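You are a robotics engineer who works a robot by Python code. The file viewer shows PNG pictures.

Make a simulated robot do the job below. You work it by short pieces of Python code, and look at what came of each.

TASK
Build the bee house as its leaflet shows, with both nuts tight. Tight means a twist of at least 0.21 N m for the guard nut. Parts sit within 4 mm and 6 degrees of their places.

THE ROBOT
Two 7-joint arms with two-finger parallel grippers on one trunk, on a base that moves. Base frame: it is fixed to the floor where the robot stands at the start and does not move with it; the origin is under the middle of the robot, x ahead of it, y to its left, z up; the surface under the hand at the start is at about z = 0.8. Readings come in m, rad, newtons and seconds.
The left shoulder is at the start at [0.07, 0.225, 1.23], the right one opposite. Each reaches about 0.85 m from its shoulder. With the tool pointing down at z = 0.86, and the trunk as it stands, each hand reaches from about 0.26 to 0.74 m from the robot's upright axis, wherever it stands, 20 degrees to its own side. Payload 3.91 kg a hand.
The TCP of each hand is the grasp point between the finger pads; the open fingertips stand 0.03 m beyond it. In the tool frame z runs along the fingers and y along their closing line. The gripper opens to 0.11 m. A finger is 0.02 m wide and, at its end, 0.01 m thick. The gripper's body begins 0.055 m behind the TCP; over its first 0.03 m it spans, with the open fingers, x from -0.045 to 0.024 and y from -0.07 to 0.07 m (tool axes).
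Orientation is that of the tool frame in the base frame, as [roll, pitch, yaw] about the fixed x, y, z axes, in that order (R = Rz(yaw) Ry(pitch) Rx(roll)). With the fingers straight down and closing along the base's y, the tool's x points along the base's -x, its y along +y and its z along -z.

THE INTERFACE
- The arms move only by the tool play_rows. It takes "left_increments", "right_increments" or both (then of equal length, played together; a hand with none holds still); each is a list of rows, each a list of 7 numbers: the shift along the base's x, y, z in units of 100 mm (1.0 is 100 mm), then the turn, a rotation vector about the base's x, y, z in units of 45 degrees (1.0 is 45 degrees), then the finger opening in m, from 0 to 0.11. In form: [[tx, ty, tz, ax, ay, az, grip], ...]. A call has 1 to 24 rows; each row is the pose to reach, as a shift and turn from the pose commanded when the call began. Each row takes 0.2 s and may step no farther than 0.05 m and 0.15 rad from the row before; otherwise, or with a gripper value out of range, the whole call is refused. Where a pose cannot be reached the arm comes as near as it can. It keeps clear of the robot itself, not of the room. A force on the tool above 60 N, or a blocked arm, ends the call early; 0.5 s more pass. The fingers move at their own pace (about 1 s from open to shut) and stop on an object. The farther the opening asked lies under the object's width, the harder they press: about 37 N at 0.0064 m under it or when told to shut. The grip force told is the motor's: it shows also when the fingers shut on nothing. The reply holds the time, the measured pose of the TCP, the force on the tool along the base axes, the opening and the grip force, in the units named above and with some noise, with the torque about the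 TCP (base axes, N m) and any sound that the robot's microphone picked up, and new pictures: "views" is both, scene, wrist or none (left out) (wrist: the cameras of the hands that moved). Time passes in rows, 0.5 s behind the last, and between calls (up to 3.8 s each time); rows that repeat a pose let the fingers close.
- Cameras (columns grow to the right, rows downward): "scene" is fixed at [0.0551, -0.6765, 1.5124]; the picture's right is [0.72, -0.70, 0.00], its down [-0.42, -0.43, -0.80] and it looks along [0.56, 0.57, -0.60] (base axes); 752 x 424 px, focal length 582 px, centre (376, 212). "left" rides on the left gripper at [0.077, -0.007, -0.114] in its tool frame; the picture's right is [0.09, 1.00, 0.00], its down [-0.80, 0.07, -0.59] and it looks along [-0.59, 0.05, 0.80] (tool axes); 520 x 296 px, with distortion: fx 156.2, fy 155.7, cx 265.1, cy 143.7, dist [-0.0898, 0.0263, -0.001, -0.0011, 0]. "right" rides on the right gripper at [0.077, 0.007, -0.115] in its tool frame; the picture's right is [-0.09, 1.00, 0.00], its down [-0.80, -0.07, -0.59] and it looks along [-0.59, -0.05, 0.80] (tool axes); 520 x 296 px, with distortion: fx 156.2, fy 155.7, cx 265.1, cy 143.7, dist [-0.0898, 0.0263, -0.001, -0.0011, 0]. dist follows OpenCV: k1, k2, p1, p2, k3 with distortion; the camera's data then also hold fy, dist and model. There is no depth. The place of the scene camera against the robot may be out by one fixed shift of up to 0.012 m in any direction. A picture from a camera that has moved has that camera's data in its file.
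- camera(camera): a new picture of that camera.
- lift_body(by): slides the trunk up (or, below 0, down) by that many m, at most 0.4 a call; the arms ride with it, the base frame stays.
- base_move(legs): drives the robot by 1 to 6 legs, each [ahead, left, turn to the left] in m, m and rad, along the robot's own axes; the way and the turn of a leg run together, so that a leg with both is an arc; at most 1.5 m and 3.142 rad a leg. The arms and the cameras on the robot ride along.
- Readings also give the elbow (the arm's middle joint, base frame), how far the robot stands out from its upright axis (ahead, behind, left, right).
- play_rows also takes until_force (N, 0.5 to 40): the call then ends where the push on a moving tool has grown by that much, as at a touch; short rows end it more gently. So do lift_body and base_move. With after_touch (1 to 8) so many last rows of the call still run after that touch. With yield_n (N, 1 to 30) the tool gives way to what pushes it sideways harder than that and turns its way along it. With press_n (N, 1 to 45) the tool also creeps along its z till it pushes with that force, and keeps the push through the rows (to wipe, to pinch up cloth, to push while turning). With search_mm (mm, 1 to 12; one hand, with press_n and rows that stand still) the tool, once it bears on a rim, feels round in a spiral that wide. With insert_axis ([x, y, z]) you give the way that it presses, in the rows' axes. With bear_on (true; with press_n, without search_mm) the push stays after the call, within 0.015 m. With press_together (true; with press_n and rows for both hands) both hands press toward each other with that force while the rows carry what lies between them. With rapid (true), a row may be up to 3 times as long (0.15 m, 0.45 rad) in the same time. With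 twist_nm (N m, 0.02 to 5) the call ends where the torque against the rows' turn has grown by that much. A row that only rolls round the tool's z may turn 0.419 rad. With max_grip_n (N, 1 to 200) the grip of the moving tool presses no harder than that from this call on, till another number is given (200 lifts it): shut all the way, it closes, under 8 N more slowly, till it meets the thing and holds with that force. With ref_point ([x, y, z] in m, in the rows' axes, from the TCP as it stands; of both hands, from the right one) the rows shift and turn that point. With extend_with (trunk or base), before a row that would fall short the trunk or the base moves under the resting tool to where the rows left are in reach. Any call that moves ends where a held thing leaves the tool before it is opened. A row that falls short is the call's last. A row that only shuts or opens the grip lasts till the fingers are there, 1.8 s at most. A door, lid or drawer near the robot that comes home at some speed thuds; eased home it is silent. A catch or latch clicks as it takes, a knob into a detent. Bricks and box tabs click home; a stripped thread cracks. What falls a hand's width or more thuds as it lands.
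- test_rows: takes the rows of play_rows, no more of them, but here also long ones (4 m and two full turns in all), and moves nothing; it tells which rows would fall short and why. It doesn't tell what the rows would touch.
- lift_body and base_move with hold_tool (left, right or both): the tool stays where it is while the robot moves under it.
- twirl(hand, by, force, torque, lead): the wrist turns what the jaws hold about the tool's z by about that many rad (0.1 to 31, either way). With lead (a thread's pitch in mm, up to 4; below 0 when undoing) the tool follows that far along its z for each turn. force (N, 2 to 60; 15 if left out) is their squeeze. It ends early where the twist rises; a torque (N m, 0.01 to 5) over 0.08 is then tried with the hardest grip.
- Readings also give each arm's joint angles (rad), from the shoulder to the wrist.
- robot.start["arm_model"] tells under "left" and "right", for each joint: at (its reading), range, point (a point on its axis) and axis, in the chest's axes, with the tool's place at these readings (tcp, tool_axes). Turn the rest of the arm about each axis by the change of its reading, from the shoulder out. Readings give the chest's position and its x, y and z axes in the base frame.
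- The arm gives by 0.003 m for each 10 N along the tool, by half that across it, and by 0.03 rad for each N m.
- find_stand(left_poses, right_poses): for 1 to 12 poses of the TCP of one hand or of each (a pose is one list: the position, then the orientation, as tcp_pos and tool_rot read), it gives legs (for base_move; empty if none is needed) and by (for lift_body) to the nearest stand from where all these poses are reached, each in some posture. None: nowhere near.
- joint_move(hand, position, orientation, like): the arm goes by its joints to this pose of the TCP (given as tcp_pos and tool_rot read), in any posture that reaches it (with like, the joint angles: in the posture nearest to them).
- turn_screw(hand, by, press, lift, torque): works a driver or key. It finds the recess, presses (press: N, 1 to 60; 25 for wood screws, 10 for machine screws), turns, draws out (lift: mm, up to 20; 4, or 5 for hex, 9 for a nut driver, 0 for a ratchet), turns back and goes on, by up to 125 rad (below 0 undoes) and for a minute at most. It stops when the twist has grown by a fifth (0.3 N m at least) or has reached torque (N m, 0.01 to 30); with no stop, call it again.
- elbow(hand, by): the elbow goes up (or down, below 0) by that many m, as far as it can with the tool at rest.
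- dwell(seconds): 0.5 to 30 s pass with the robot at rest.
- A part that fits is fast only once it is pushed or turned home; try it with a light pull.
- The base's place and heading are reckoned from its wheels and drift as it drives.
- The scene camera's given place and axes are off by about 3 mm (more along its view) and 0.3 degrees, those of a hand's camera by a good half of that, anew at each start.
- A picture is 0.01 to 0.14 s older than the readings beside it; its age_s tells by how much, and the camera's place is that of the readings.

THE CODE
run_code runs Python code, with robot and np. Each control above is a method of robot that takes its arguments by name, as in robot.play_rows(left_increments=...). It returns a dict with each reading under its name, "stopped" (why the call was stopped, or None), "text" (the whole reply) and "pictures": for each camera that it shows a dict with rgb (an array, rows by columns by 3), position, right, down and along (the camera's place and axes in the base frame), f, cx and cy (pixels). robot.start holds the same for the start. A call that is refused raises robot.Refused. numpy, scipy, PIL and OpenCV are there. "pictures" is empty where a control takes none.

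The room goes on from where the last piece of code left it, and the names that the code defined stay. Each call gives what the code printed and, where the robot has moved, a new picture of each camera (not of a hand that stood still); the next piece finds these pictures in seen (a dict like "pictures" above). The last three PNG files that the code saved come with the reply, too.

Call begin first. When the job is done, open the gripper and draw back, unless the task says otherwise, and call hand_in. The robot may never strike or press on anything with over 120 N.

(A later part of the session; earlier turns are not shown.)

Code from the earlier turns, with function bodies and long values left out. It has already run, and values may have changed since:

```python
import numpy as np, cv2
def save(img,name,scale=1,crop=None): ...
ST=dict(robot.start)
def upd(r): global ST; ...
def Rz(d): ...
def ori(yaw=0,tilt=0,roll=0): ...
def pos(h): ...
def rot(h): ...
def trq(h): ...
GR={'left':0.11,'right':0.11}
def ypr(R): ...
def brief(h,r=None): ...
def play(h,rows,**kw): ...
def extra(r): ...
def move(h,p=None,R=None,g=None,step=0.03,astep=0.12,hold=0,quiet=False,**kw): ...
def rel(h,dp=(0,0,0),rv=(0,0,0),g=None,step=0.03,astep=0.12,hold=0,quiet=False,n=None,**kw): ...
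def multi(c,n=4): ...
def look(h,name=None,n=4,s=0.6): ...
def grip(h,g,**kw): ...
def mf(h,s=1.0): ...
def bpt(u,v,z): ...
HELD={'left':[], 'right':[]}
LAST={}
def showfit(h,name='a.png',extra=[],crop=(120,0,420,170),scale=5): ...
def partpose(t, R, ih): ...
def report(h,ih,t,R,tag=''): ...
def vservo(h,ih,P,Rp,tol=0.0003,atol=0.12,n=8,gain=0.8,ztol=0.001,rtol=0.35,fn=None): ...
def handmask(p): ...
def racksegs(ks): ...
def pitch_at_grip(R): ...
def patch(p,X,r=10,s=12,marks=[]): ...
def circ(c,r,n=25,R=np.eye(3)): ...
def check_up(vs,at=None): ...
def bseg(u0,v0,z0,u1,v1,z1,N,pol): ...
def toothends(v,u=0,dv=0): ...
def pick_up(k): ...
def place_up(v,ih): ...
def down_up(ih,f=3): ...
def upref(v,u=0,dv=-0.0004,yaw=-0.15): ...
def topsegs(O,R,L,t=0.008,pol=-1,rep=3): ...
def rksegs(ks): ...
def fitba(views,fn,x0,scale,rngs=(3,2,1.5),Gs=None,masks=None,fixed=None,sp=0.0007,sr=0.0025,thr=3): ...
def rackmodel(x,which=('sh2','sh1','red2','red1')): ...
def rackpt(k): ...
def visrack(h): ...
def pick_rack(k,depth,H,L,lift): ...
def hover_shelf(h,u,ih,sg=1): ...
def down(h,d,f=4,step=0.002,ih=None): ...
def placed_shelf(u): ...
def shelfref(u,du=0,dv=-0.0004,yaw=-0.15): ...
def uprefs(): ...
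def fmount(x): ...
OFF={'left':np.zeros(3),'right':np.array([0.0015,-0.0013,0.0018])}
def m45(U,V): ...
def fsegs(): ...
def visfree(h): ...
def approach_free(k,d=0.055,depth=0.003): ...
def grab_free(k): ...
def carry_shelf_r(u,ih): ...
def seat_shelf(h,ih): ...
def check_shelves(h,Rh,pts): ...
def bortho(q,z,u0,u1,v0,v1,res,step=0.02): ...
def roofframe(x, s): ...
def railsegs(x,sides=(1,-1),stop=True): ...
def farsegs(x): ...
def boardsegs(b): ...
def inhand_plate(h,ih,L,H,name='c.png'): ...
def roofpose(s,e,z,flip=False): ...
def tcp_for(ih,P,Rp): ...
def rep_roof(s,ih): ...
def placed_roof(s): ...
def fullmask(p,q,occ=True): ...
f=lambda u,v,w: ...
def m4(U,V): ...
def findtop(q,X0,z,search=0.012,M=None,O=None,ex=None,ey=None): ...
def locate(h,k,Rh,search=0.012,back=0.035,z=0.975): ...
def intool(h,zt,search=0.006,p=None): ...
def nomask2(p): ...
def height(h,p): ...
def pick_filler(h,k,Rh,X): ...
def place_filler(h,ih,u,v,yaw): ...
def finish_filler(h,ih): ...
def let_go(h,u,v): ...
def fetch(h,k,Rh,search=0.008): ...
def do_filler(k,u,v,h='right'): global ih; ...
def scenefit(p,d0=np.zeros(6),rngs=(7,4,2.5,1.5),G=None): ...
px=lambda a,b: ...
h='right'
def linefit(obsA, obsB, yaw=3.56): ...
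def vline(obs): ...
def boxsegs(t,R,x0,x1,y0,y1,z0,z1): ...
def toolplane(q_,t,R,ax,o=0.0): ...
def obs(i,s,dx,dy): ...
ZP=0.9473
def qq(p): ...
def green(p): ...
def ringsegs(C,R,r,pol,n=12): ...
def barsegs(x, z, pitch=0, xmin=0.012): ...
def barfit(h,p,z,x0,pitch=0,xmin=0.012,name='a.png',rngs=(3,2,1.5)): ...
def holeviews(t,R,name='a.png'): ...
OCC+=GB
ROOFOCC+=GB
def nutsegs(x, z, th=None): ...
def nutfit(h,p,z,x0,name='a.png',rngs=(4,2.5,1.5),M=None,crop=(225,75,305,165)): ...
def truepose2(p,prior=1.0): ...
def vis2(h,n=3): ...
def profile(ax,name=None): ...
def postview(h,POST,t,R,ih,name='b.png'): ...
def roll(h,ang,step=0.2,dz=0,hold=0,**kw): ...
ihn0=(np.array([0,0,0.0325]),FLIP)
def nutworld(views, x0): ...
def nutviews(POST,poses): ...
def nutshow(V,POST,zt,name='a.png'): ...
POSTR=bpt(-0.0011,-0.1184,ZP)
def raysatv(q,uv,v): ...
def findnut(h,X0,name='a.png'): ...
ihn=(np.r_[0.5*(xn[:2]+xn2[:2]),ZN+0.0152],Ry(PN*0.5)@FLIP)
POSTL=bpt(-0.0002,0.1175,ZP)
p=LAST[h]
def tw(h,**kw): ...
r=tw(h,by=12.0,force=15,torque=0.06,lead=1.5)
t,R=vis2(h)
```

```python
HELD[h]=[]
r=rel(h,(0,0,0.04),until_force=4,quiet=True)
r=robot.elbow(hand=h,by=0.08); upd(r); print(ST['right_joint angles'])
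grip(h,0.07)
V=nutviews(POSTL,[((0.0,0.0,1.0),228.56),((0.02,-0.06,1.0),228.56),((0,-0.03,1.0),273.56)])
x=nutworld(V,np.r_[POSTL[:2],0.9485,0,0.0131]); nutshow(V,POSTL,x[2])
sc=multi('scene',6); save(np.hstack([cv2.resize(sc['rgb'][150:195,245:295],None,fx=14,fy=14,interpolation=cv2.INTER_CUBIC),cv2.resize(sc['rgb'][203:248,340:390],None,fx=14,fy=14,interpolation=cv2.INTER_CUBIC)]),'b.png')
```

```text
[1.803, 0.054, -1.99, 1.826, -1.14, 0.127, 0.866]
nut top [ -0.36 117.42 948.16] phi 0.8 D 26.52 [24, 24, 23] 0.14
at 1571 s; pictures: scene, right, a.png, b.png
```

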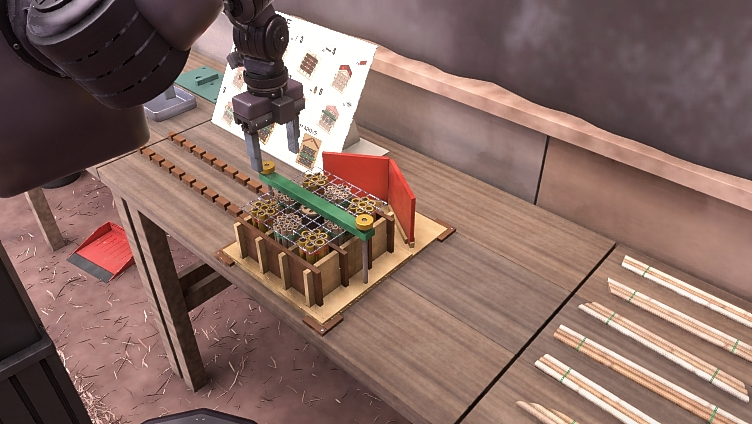

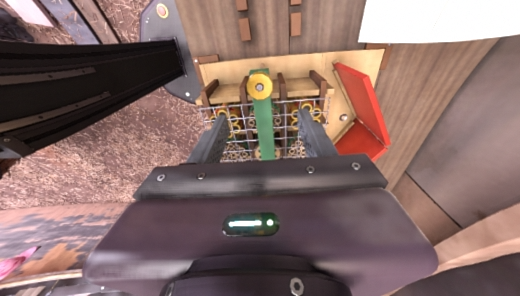

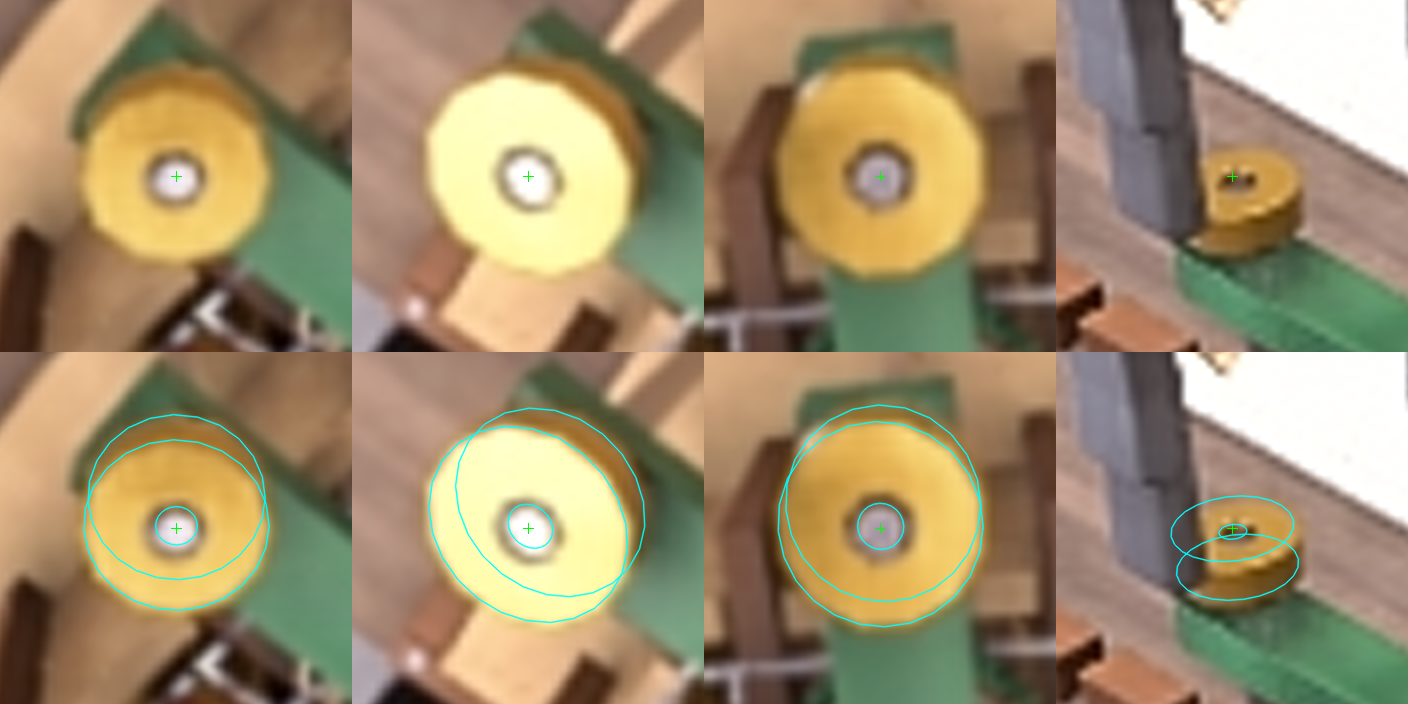

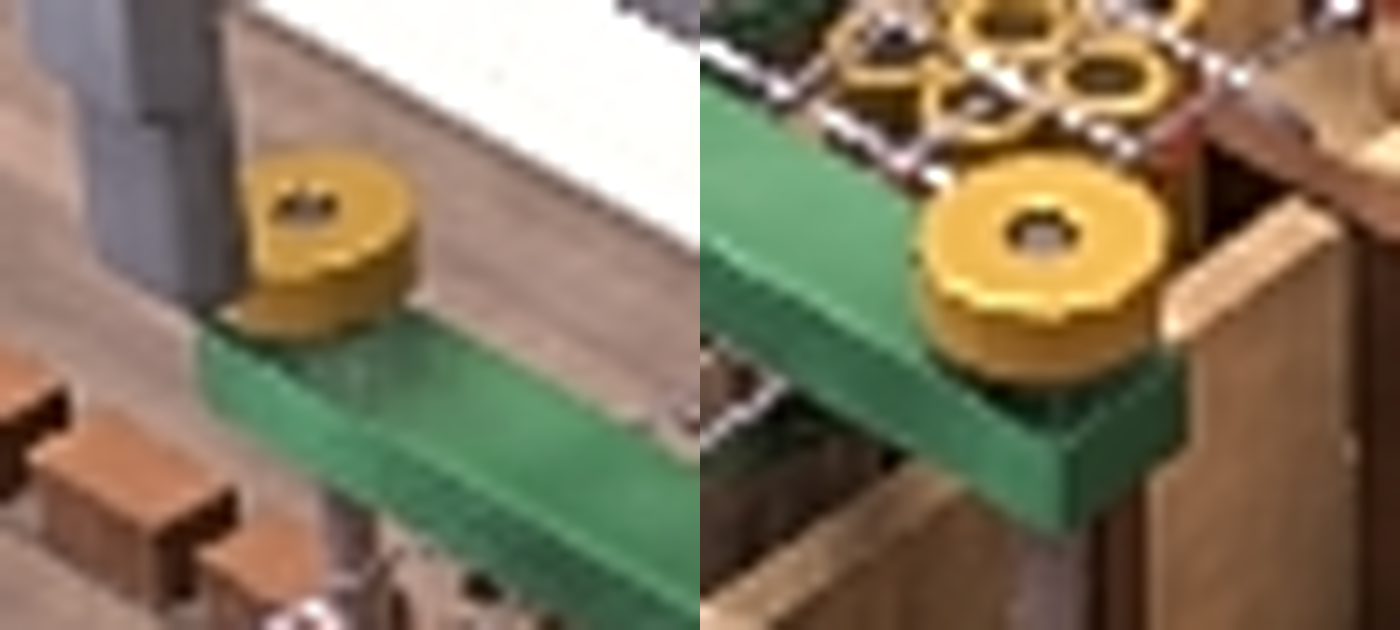

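```python
def onnut(POST,yaw,zb=0.9338):
    r=move(h,np.r_[POST[:2],1.0]-OFF[h],ori(yaw),g=0.040,quiet=True)
    t,R=vservo(h,ihn0,np.r_[POST[:2],0.958],Rz(yaw-180),tol=0.001,atol=3,n=2,rtol=0.5,ztol=0.003,fn=vis2)
    r=rel(h,(0,0,zb+0.001-partpose(t,R,ihn0)[0][2]),until_force=3,quiet=True)
    if r['stopped']: print(r['stopped']); return False
    t,R=vservo(h,ihn0,np.r_[POST[:2],zb],Rz(yaw-180),tol=0.0003,atol=3,n=5,rtol=0.3,gain=0.7,fn=vis2)
    nutfit(h,LAST[h],0.0180,[0,0,0,0.0131,0.004],name='a.png'); print(ST['right_joint angles'],mf(h)); return True
POSTL=bpt(-0.0003,0.1174,ZP)
if onnut(POSTL,228.56):
    r=tw(h,by=9.0,force=15,torque=0.06,lead=1.25)
    t,R=vis2(h); report(h,ihn0,t,R); postview(h,POSTL,t,R,ihn0); print(ST['right_joint angles'])
```

```text
err [-0.82  1.52 -9.  ] [-0.02  0.03 -0.42]
  err [ 0.67 -0.34  0.47] [0.01 0.06 0.06]
  err [-1.36 -0.43 -1.25] [-0.03 -0.01 -0.01]
  err [ 0.17 -0.25 -0.64] [ 0.05 -0.09  0.11]
nut [0.16 0.55] z 18.0 phi -3.6 D 26.08 d 9.63 69 0.21
[1.911, -0.077, -2.232, 1.822, -0.833, 0.171, -0.562] [-0.26  0.14  0.25]
right t 1608.3 p [0.5231 0.0828 0.963 ] ytr [72.57 -0.17 -0.32] F [-0.8 -0.1  0. ] T [ 0.   -0.03 -0.01] w 0.0415 gf 0.0 stop None
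  >> fingers rolled: 9.006 | strokes: 4
 part uvz [  0.63 118.02 932.54] rot [-111.06   -0.08    0.37]
[1.365, 0.141, -1.682, 1.71, -1.463, -0.23, 1.876]
at 1609 s; pictures: scene, right, a.png, b.png
```

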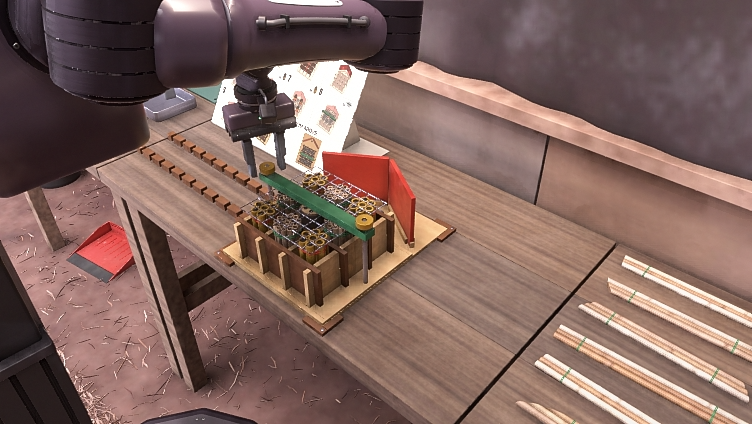

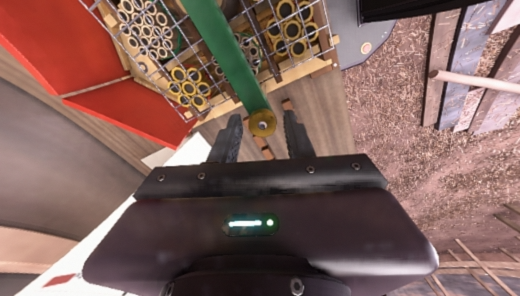

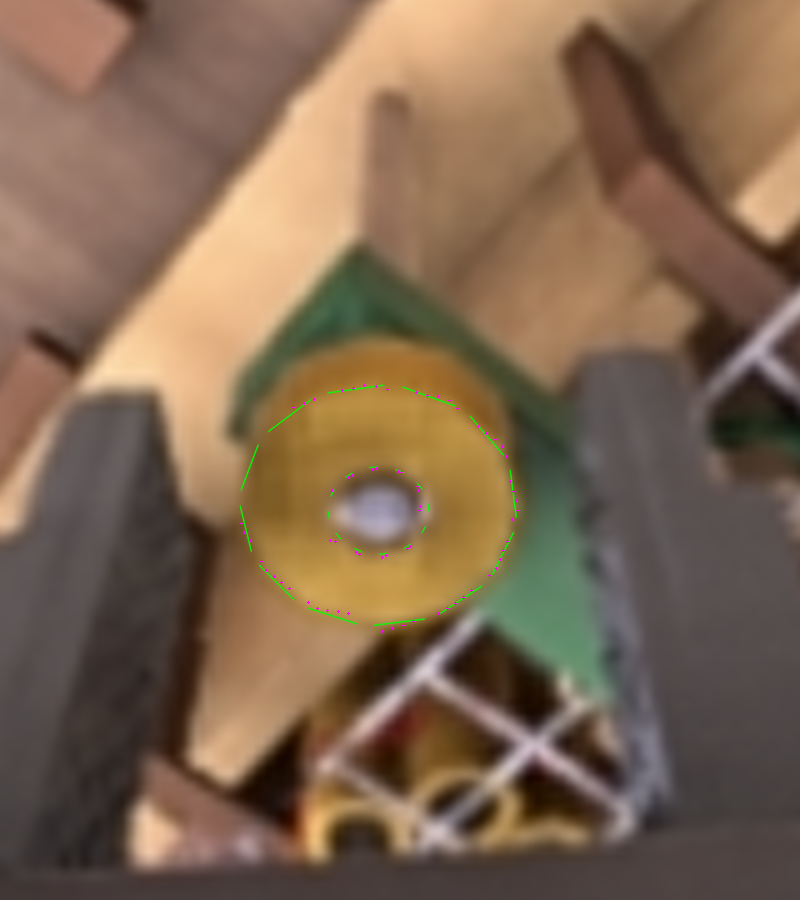

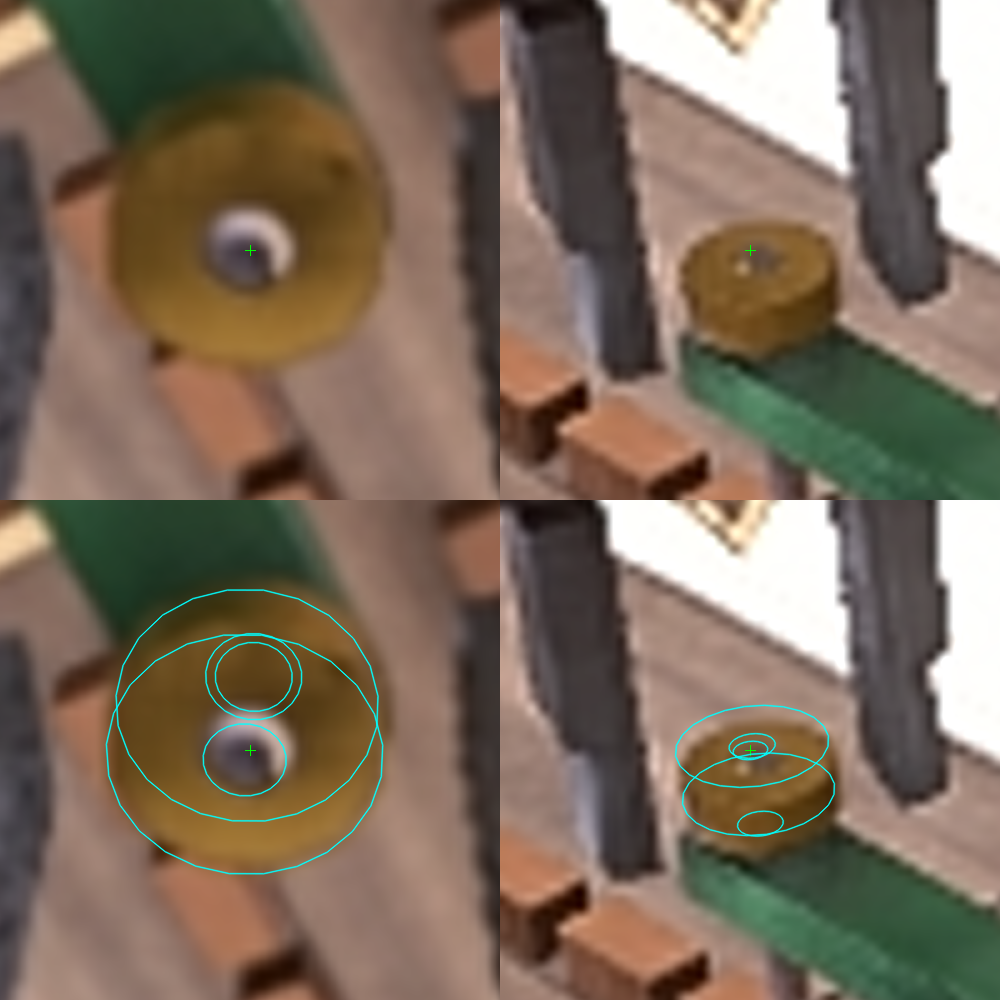

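```python
r=robot.elbow(hand=h,by=0.08); upd(r)
roll(h,-2.7)
t,R=vservo(h,ihn0,np.r_[POSTL[:2],0.9330],Rz(228.56-180),tol=0.0003,atol=3,n=5,rtol=0.3,gain=0.7,fn=vis2)
r=tw(h,by=6.3,force=15,torque=0.06,lead=1.0)
t,R=vis2(h); report(h,ihn0,t,R); postview(h,POSTL,t,R,ihn0); print(ST['right_joint angles'])
```

```text
right t 1613.2 p [0.5231 0.0832 0.9629] ytr [-132.73    0.4     0.26] F [-0.4 -0.2 -0.1] T [-0.04  0.    0.  ] w 0.0415 gf 0.1 stop None
  >> right joints allow a turn about the tool's z of: [3.84, -1.396]
  err [ 0.44  0.11 -0.68] [0.39 0.12 1.32]
  err [-0.42 -0.17 -0.41] [ 0.   -0.13  0.47]
  err [-0.29 -0.21  0.01] [-0.06  0.09  0.12]
right t 1641.4 p [0.5238 0.0816 0.9628] ytr [179.48   0.17  -0.09] F [ 0.3 -0.1  0.4] T [0.04 0.02 0.02] w 0.0425 gf 0.1 stop the twist at the wrist rose to the torque asked for
  >> fingers rolled: 3.56 | strokes: 4 | stopped: the twist at the wrist rose to the torque asked for
 part uvz [ -1.13 117.07 932.03] rot [-4.23  0.28  0.3 ]
[1.677, 0.065, -2.005, 1.778, -1.127, 0.019, 0.136]
at 1642 s; pictures: scene, right, b.png
```

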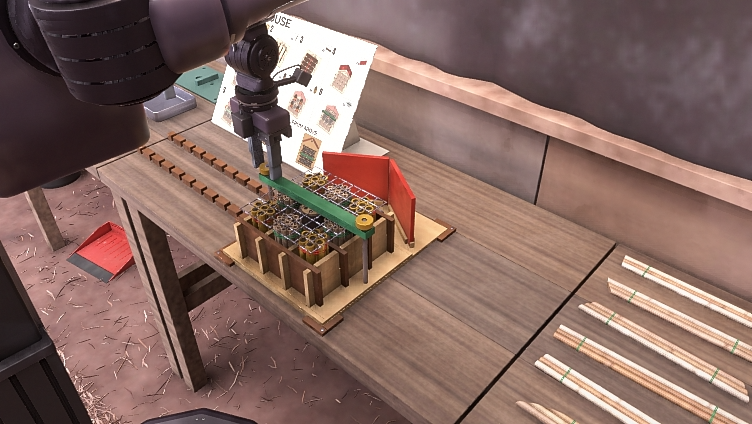

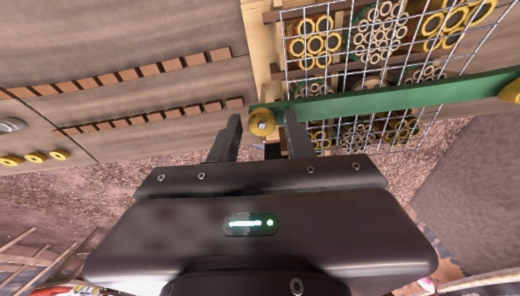

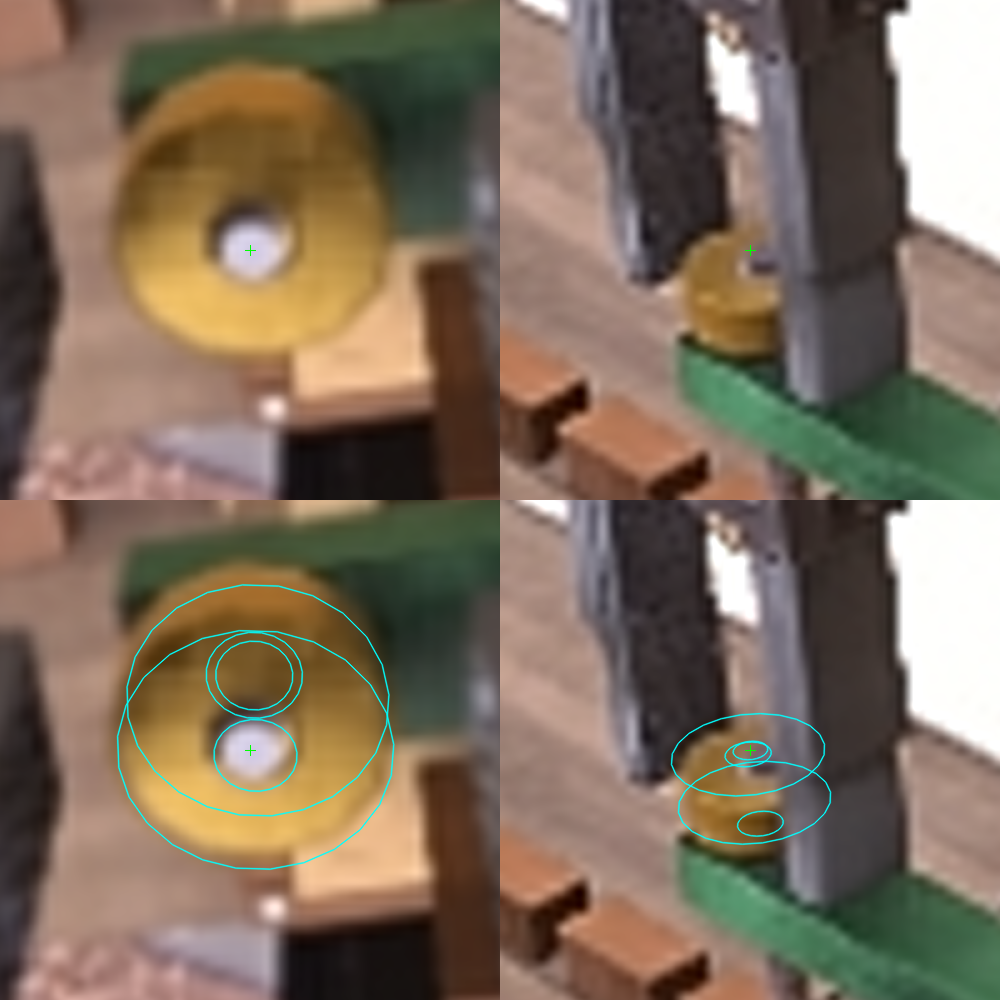

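```python
r=rel(h,(0,0,0.045),until_force=4,quiet=True)
move(h,bpt(0,0,1.02),ori(160),quiet=True)
r=robot.elbow(hand=h,by=0.05); upd(r)
OCC.pop(); ROOFOCC.pop()
for P_ in(POSTR,POSTL):
    b=(np.r_[P_[:2],0.941],np.eye(3),(0.014,0.014,0.008)); OCC.append(b); ROOFOCC.append(b)
if onnut(POSTR,138.56,0.9348):
    r=tw(h,by=12.0,force=15,torque=0.06,lead=1.0)
    t,R=vis2(h); report(h,ihn0,t,R); postview(h,POSTR,t,R,ihn0); print(ST['right_joint angles'])
```

```text
err [ 2.83  0.17 -6.91] [-0.59  0.13  0.22]
  err [-0.42 -0.24 -0.67] [0.27 0.02 0.21]
  err [-0.3   0.7  -0.96] [0.11 0.02 0.23]
  err [-0.34  0.69 -0.91] [0.12 0.04 0.25]
  err [-0.04  0.02 -0.67] [ 0.21 -0.04 -0.31]
nut [ 0.89 -0.02] z 18.0 phi 9.3 D 26.03 d 9.49 84 0.1
[1.791, 0.838, -2.175, 2.101, -1.122, -0.087, 0.347] [0.1  0.22 0.32]
right t 1704.8 p [ 0.5397 -0.1537  0.966 ] ytr [170.95   0.23   0.66] F [-0.3 -0.3 -0.4] T [ 0.    0.01 -0.03] w 0.0413 gf 0.1 stop None
  >> fingers rolled: 12.008 | strokes: 6
 part uvz [  -0.12 -118.21  934.82] rot [-12.68   0.48  -0.63]
[1.278, 0.93, -1.557, 2.053, -1.463, -0.258, -0.302]
at 1705 s; pictures: scene, right, a.png, b.png
```

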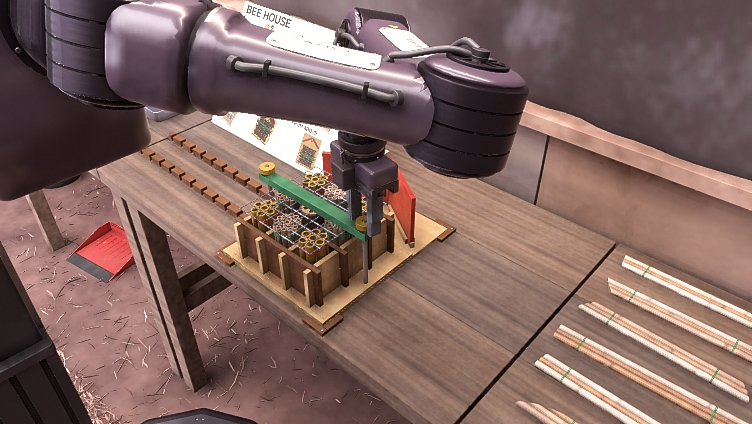

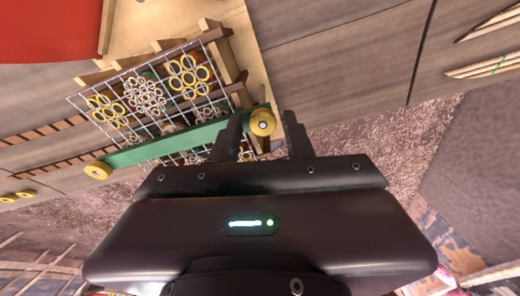

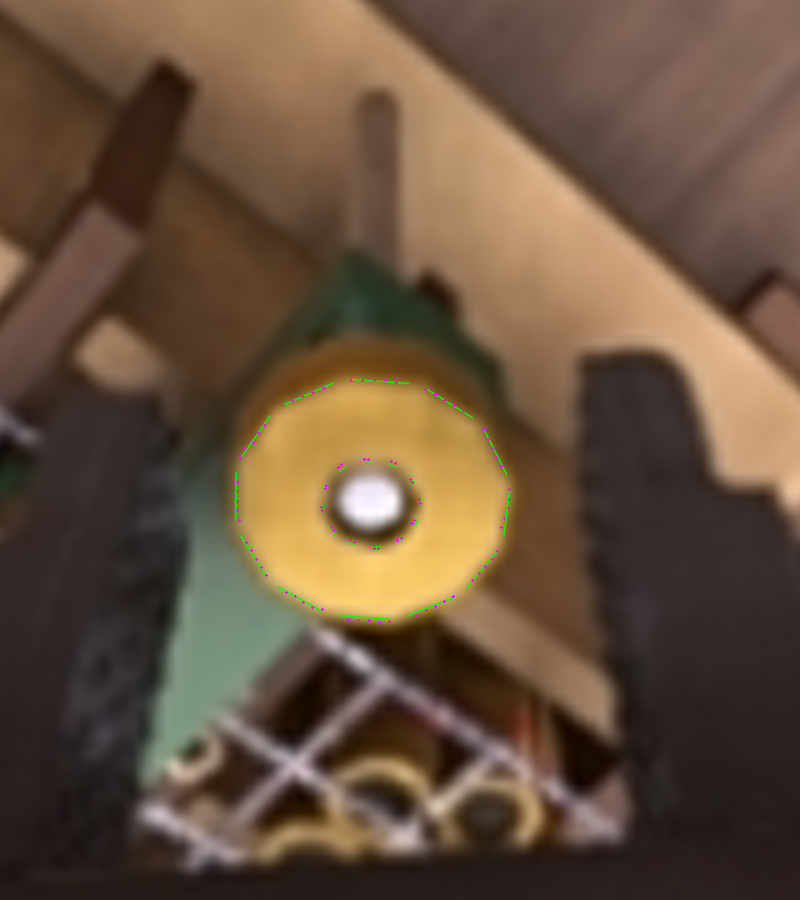

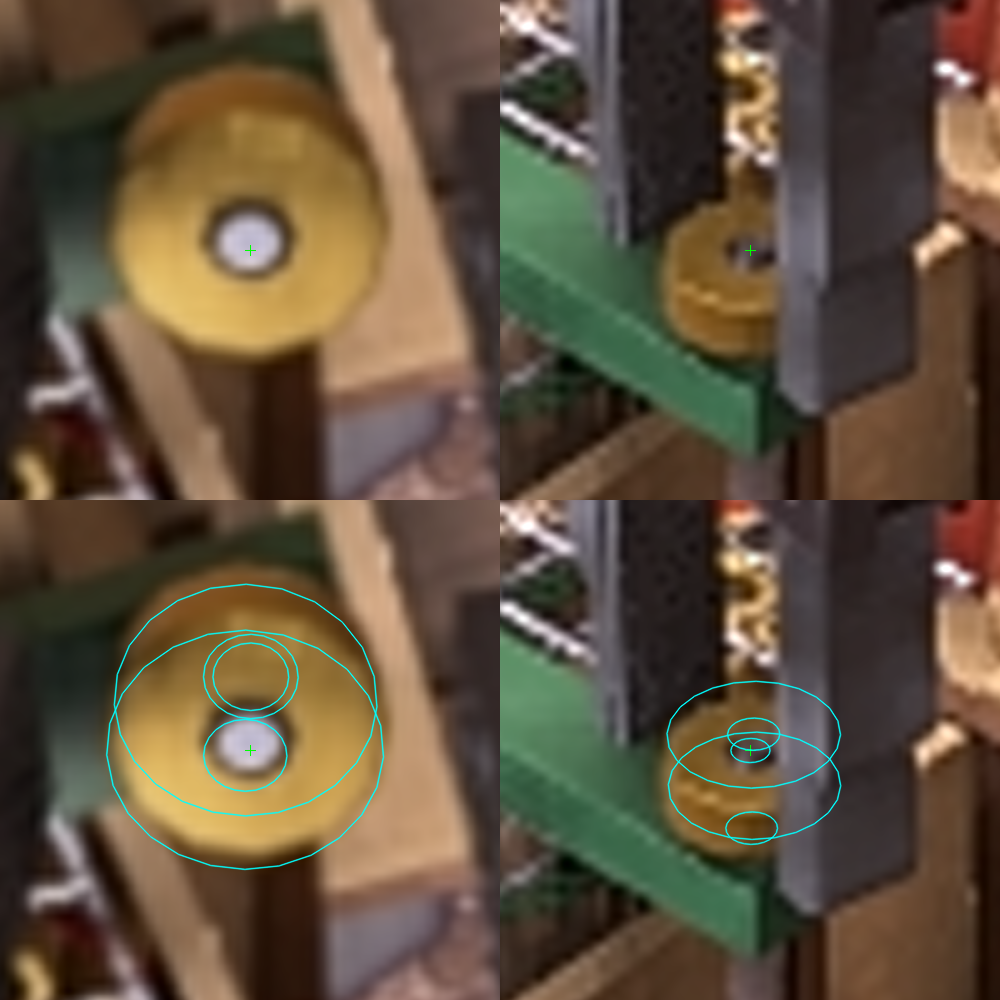

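```python
r=robot.elbow(hand=h,by=0.10); upd(r)
roll(h,0.57)
t,R=vservo(h,ihn0,np.r_[POSTR[:2],0.9325],Rz(138.56-180),tol=0.0003,atol=3,n=5,rtol=0.3,gain=0.7,fn=vis2)
r=tw(h,by=11.0,force=15,torque=0.06,lead=1.0)
t,R=vis2(h); report(h,ihn0,t,R); postview(h,POSTR,t,R,ihn0); print(ST['right_joint angles'])
```

```text
right t 1707.8 p [ 0.5396 -0.1551  0.9655] ytr [137.94   0.06   0.95] F [-0.4  0.7  0.7] T [-0.01  0.    0.03] w 0.0413 gf 0.0 stop None
  >> right joints allow a turn about the tool's z of: [2.618, -3.491]
  err [-0.05 -0.19 -1.18] [ 0.5  -0.2   0.59]
  err [-0.6  -0.23 -1.04] [0.18 0.03 0.06]
  err [ 0.28 -0.1   0.13] [0.2  0.1  0.08]
right t 1721.9 p [ 0.5394 -0.1527  0.964 ] ytr [130.38   0.46   0.61] F [-0.4  0.4 -0.4] T [ 0.01  0.01 -0.02] w 0.0404 gf 0.0 stop the twist at the wrist rose to the torque asked for
  >> fingers rolled: 0.035 | strokes: 2 | stopped: the twist at the wrist rose to the torque asked for
 part uvz [  -0.39 -118.25  933.2 ] rot [-53.3    0.34  -0.34]
[1.716, 0.867, -2.086, 2.086, -1.175, -0.105, 0.469]
at 1722 s; pictures: scene, right, b.png
```

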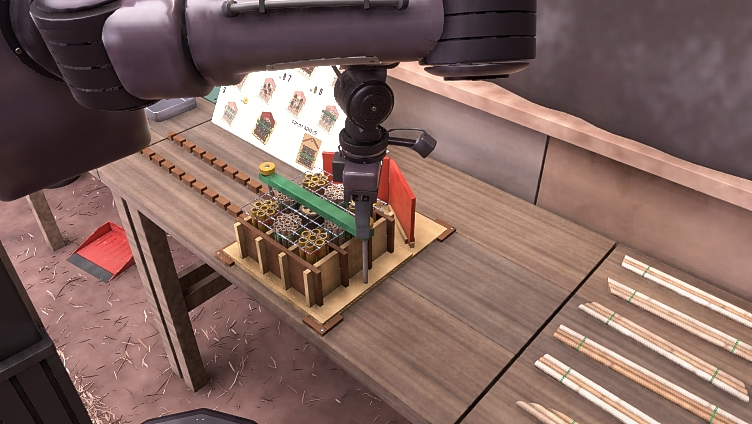

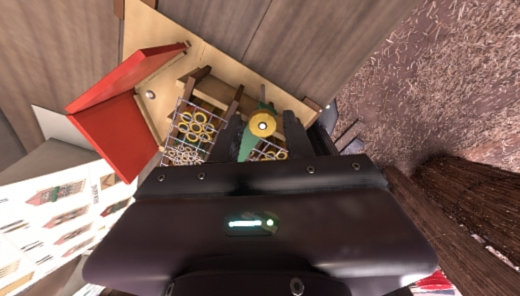

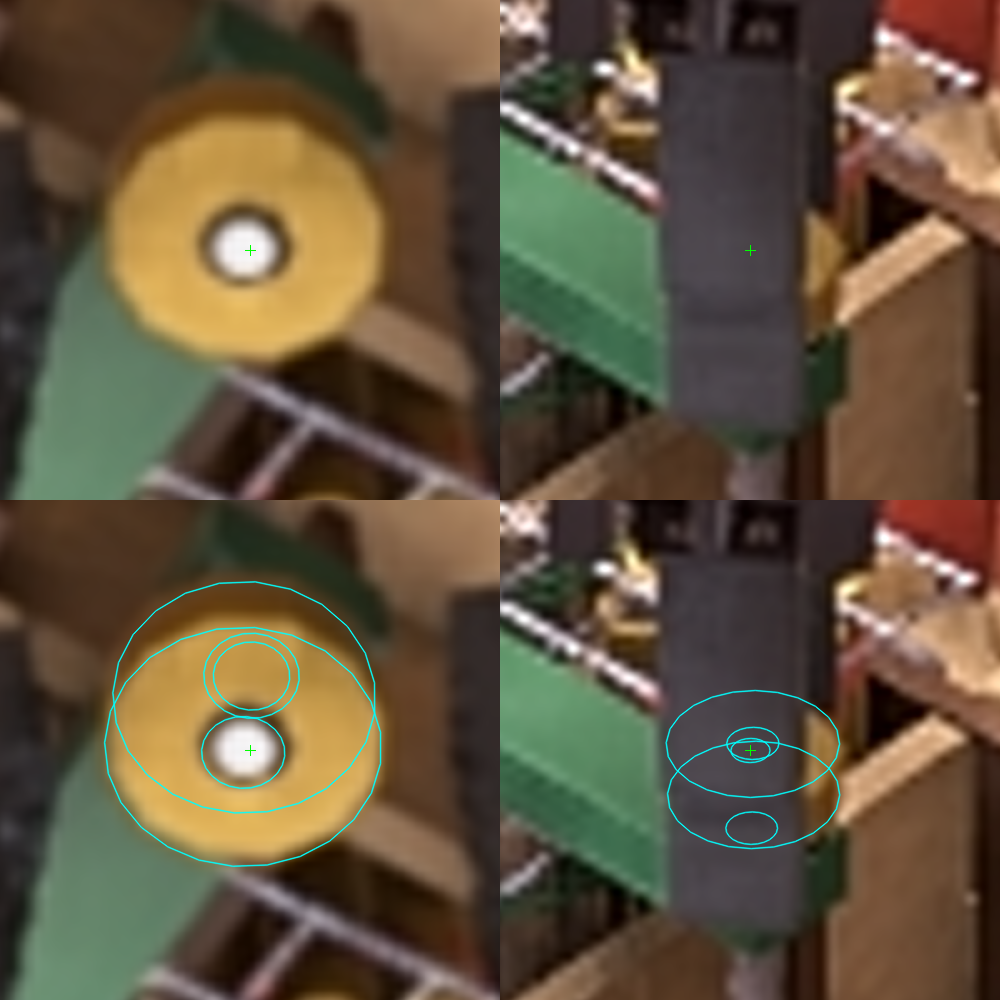

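```python
def tq(h,n=6):
    T=[];F=[]
    for i in range(n):
        upd(robot.dwell(seconds=0.5)); T.append(trq(h)); F.append(ST[h+'_mean force'])
    return np.mean(T,0),np.mean(F,0)
T0,F0=tq(h); print('open',T0,F0)
grip(h,0.0,max_grip_n=200); rel(h,hold=1,quiet=True); T,F=tq(h,4); print('gripped',T,F,ST[h+'_grip_width'],ypr(rot(h))[0])
def rollq(h,ang,step=0.05,dz=0,**kw):
    z=rot(h)[:,2]; n=int(np.ceil(abs(ang)/step))
    rows=[[float(a) for a in np.r_[z*dz*10*(i+1)/n,z*ang*(i+1)/n/(np.pi/4),GR[h]]] for i in range(n)]
    r=play(h,rows,**kw); snd=[l for l in r['text'].split('\n') if 'sound' in l or 'heard' in l]
    if snd: print(snd)
    return r
for i in range(5):
    r=rollq(h,0.1,0.034,twist_nm=0.15); T,F=tq(h,3); print(round(ypr(rot(h))[0],1),np.round(T,3),np.round(F,1),r['stopped'])
    if r['stopped'] or T[2]>0.15: break
```

```text
open [ 0.005  -0.     -0.0067] [-0.1333  0.0417  0.06  ]
gripped [-0.0325 -0.035  -0.0075] [ 1.3425 -1.7    -0.1   ] 0.0249 130.38185494167072
124.8 [ 0.003 -0.057  0.033] [ 1.1 -2.   0. ] None
119.4 [ 0.003 -0.053  0.037] [ 1.3 -1.6 -0.1] None
113.7 [-0.   -0.03  0.04] [-1.3  0.2  0.1] None
107.9 [ 0.017 -0.033  0.013] [-2.   0.5  0.1] None
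102.2 [ 0.033 -0.057  0.03 ] [-1.8  0.8 -0.3] None
at 1742 s; pictures: scene, right
```

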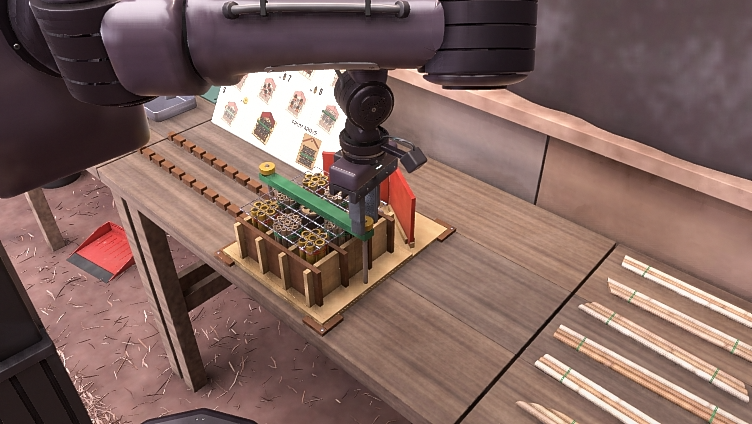

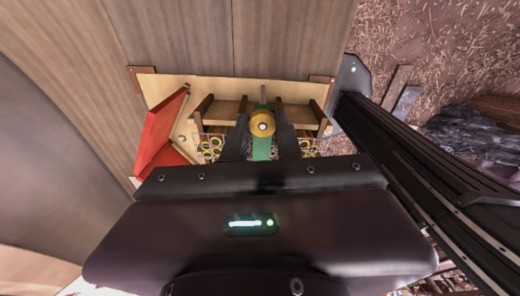

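```python
grip(h,0.038); roll(h,-0.63)
t,R=vservo(h,ihn0,np.r_[POSTR[:2],0.9325],Rz(138.56-180),tol=0.0003,atol=3,n=5,rtol=0.3,gain=0.7,fn=vis2)
r=tw(h,by=11.0,force=15,torque=0.12,lead=1.0)
t,R=vis2(h); report(h,ihn0,t,R); postview(h,POSTR,t,R,ihn0); print(ST['right_joint angles'])
```

```text
right t 1744.2 p [ 0.54   -0.1534  0.9652] ytr [138.23   0.29   0.55] F [ 0.  -0.7  0.2] T [-0.01 -0.01 -0.04] w 0.0382 gf 0.1 stop None
  >> right joints allow a turn about the tool's z of: [2.618, -3.491]
  err [-0.54 -0.46 -0.08] [ 0.07 -0.24  0.74]
  err [ 0.27 -0.26 -0.13] [-0.32 -0.05  0.26]
  err [ 0.17 -0.54 -0.2 ] [-0.19 -0.06  0.25]
  err [0.32 0.32 0.19] [ 0.12  0.33 -0.23]
  err [-0.39  0.36 -0.56] [ 0.32 -0.59 -0.28]
  err [ 0.08 -0.32  0.26] [-0.04  0.04  0.3 ]
right t 1774.2 p [ 0.5385 -0.151   0.9637] ytr [142.24   0.46   0.32] F [-0.2 -0.1  0.5] T [-0.04 -0.03 -0.01] w 0.0417 gf 0.1 stop the twist at the wrist rose to the torque asked for
  >> fingers rolled: 2.339 | strokes: 4 | stopped: the twist at the wrist rose to the torque asked for
 part uvz [  -0.51 -117.52  932.2 ] rot [-41.44   0.32  -0.11]
[1.482, 0.92, -1.82, 2.059, -1.312, -0.19, 0.211]
at 1775 s; pictures: scene, right, b.png
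```

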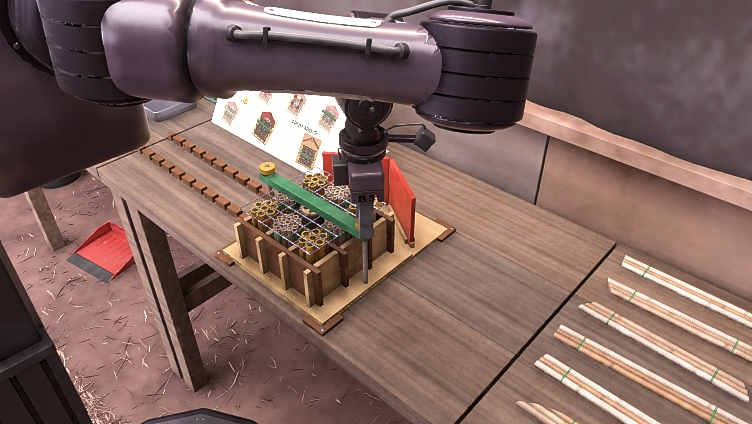

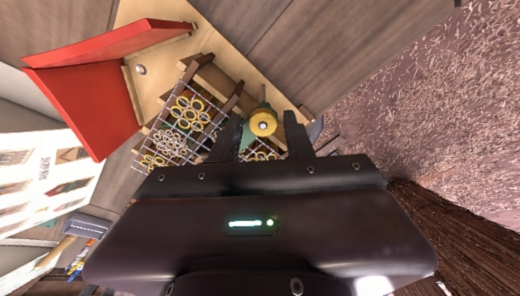

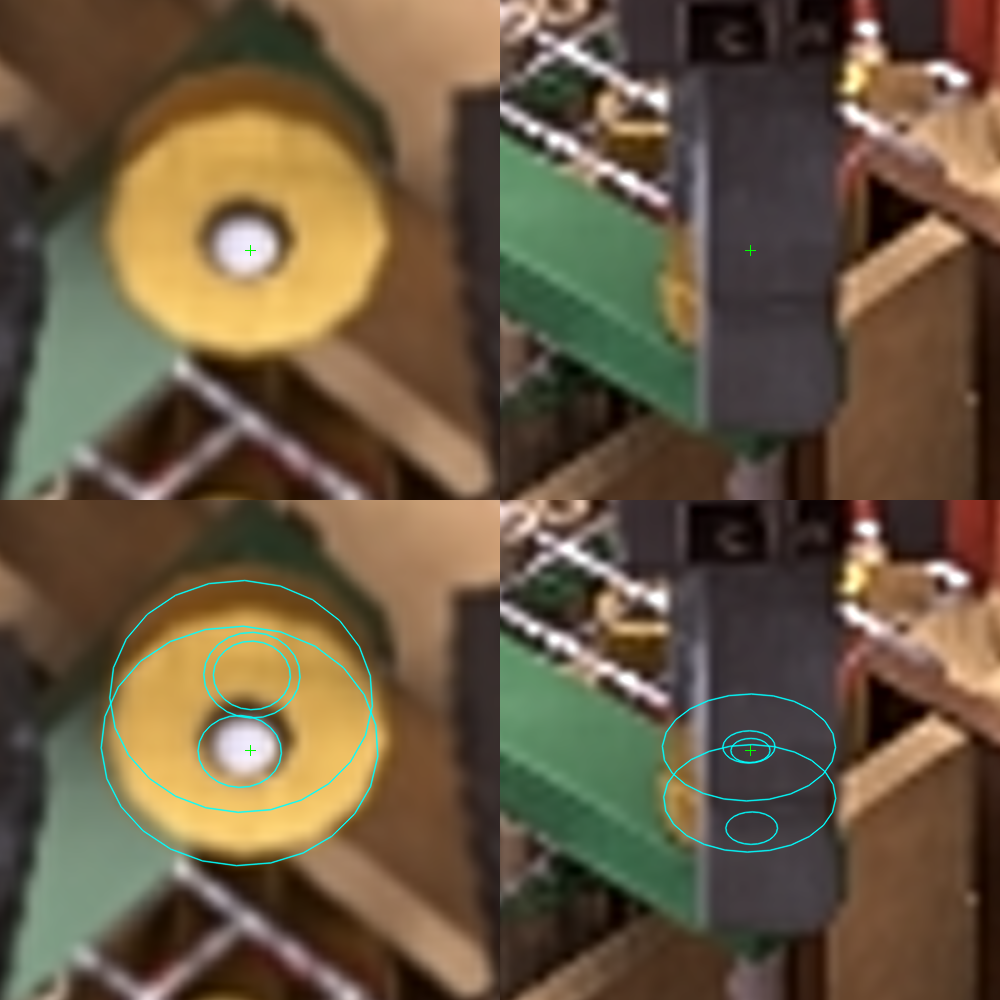

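```python
t,R=vservo(h,ihn0,np.r_[POSTR[:2],0.9322],Rz(142-180),tol=0.0004,atol=5,n=3,rtol=0.3,gain=0.7,fn=vis2)
T0,F0=tq(h); print('open',T0,F0)
grip(h,0.0,max_grip_n=200); rel(h,hold=1,quiet=True); T,F=tq(h,4); print('gripped',T,F,ST[h+'_grip_width'],ypr(rot(h))[0])
def creep(h,n,ang,lim):
    for i in range(n):
        r=rollq(h,ang,0.01,twist_nm=0.15); Ti=trq(h)[2]; T,F=tq(h,4); p=look(h,n=2,s=0.5)
        print(round(ypr(rot(h))[0],1),'now',Ti,np.round(T,3),np.round(F,1),round(ST[h+'_grip_width'],4),(r['stopped'] or '')[:40])
        if T[2]>lim: break
creep(h,6,0.04,0.17)
```

```text
err [-0.47 -0.88  0.03] [-0.13 -0.32 -0.12]
  err [-0.16 -0.11  0.79] [-0.16 -0.29 -0.08]
open [ 0.0017 -0.005  -0.0083] [-0.0517  0.0083  0.06  ]
gripped [ 0.0325 -0.025   0.015 ] [ 0.545  0.32  -0.205] 0.0251 142.24208130087877
141.5 now 0.02 [ 0.008 -0.028 -0.005] [-1.4 -0.   1.4] 0.0251 stopped in row 3 (right hand): the torqu
140.8 now -0.05 [ 0.048 -0.038 -0.042] [-1.4  0.1  1.5] 0.0251 stopped in row 3 (right hand): the torqu
140.1 now -0.07 [ 0.017 -0.03  -0.018] [-1.5  0.2  1.4] 0.0248 stopped in row 3 (right hand): the torqu
139.7 now -0.04 [ 0.042 -0.012 -0.035] [-1.5 -0.1  1.4] 0.0248 stopped in row 3 (right hand): the torqu
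139.2 now -0.02 [ 0.03  -0.03  -0.025] [-1.6  0.1  1.3] 0.0248 stopped in row 3 (right hand): the torqu
138.7 now -0.03 [ 0.042 -0.055 -0.022] [0.8 2.2 0.1] 0.0248 stopped in row 3 (right hand): the torqu
at 1804 s; pictures: scene, right
```

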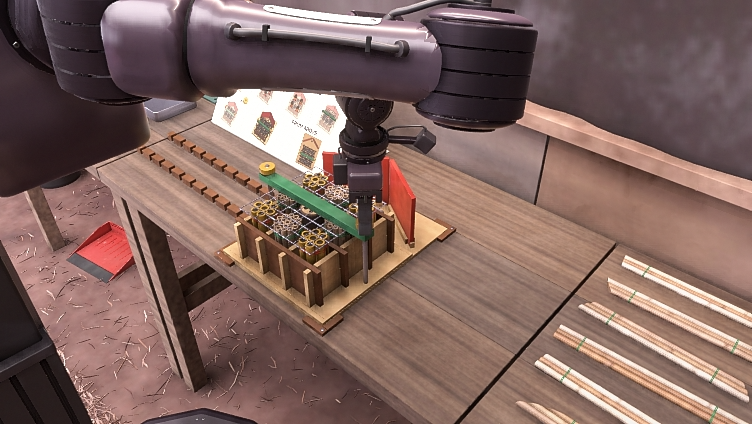

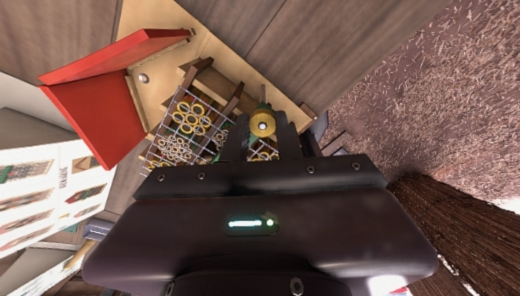

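```python
def tighten(h,lim,n=30,ang=0.008):
    for i in range(n):
        r=rollq(h,ang,0.02); Ti=trq(h)[2]; T,F=tq(h,3)
        print(round(ypr(rot(h))[0],2),'now',Ti,np.round(T,3),np.round(F,1),round(ST[h+'_grip_width'],4),(r['stopped'] or '')[:40])
        if T[2]>lim or r['stopped']: return True
    return False
p=look(h); nutfit(h,p,0.0185,[0,0,0,0.0131,0.004],M=nomask2(p),name='a.png')
print(tighten(h,0.28,16))
p=look(h); nutfit(h,p,0.0185,[0,0,0,0.0131,0.004],M=nomask2(p),name='b.png')
```

```text
nut [0.24 0.35] z 18.5 phi -8.2 D 25.82 d 9.49 84 0.2
138.69 now 0.01 [ 0.077 -0.073 -0.023] [-0.5  1.2  0.1] 0.0248 
138.06 now 0.1 [ 0.023 -0.047  0.09 ] [-1.6  0.5  0. ] 0.0248 
137.6 now 0.15 [ 0.003 -0.027  0.083] [-1.8  0.4 -0.1] 0.0248 
137.2 now 0.13 [ 0.017 -0.047  0.067] [ 0.6  2.  -0. ] 0.0248 
136.57 now 0.17 [ 0.037 -0.017  0.093] [1.1 2.2 0.1] 0.0248 
136.05 now 0.2 [ 0.03  -0.05   0.077] [ 1.2  2.6 -0.1] 0.0248 
135.77 now 0.16 [ 0.027 -0.043  0.053] [ 1.3  2.4 -0.1] 0.0248 
135.42 now 0.17 [ 0.023 -0.033  0.07 ] [ 1.1  2.6 -0.1] 0.0248 
134.68 now 0.17 [ 0.05  -0.017  0.1  ] [ 1.1  2.5 -0.1] 0.0248 
134.22 now 0.21 [ 0.023 -0.04   0.057] [ 0.9  2.4 -0.2] 0.0248 
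133.99 now 0.22 [ 0.03  -0.04   0.067] [ 1.   2.3 -0.1] 0.0248 
133.48 now 0.18 [ 0.043 -0.04   0.087] [ 1.3  2.2 -0.1] 0.0248 
133.13 now 0.26 [ 0.037 -0.043  0.073] [1.3 2.5 0. ] 0.0248 
132.44 now 0.18 [ 0.05  -0.043  0.083] [ 0.9  2.5 -0. ] 0.0248 
131.87 now 0.15 [0.043 0.003 0.05 ] [2.4 1.2 0. ] 0.0248 
131.53 now 0.19 [ 0.033 -0.013  0.07 ] [2.6 1.2 0.1] 0.0248 
False
nut [0.17 0.28] z 18.5 phi -8.6 D 25.95 d 9.61 84 0.19
at 1835 s; pictures: scene, right, a.png, b.png
```

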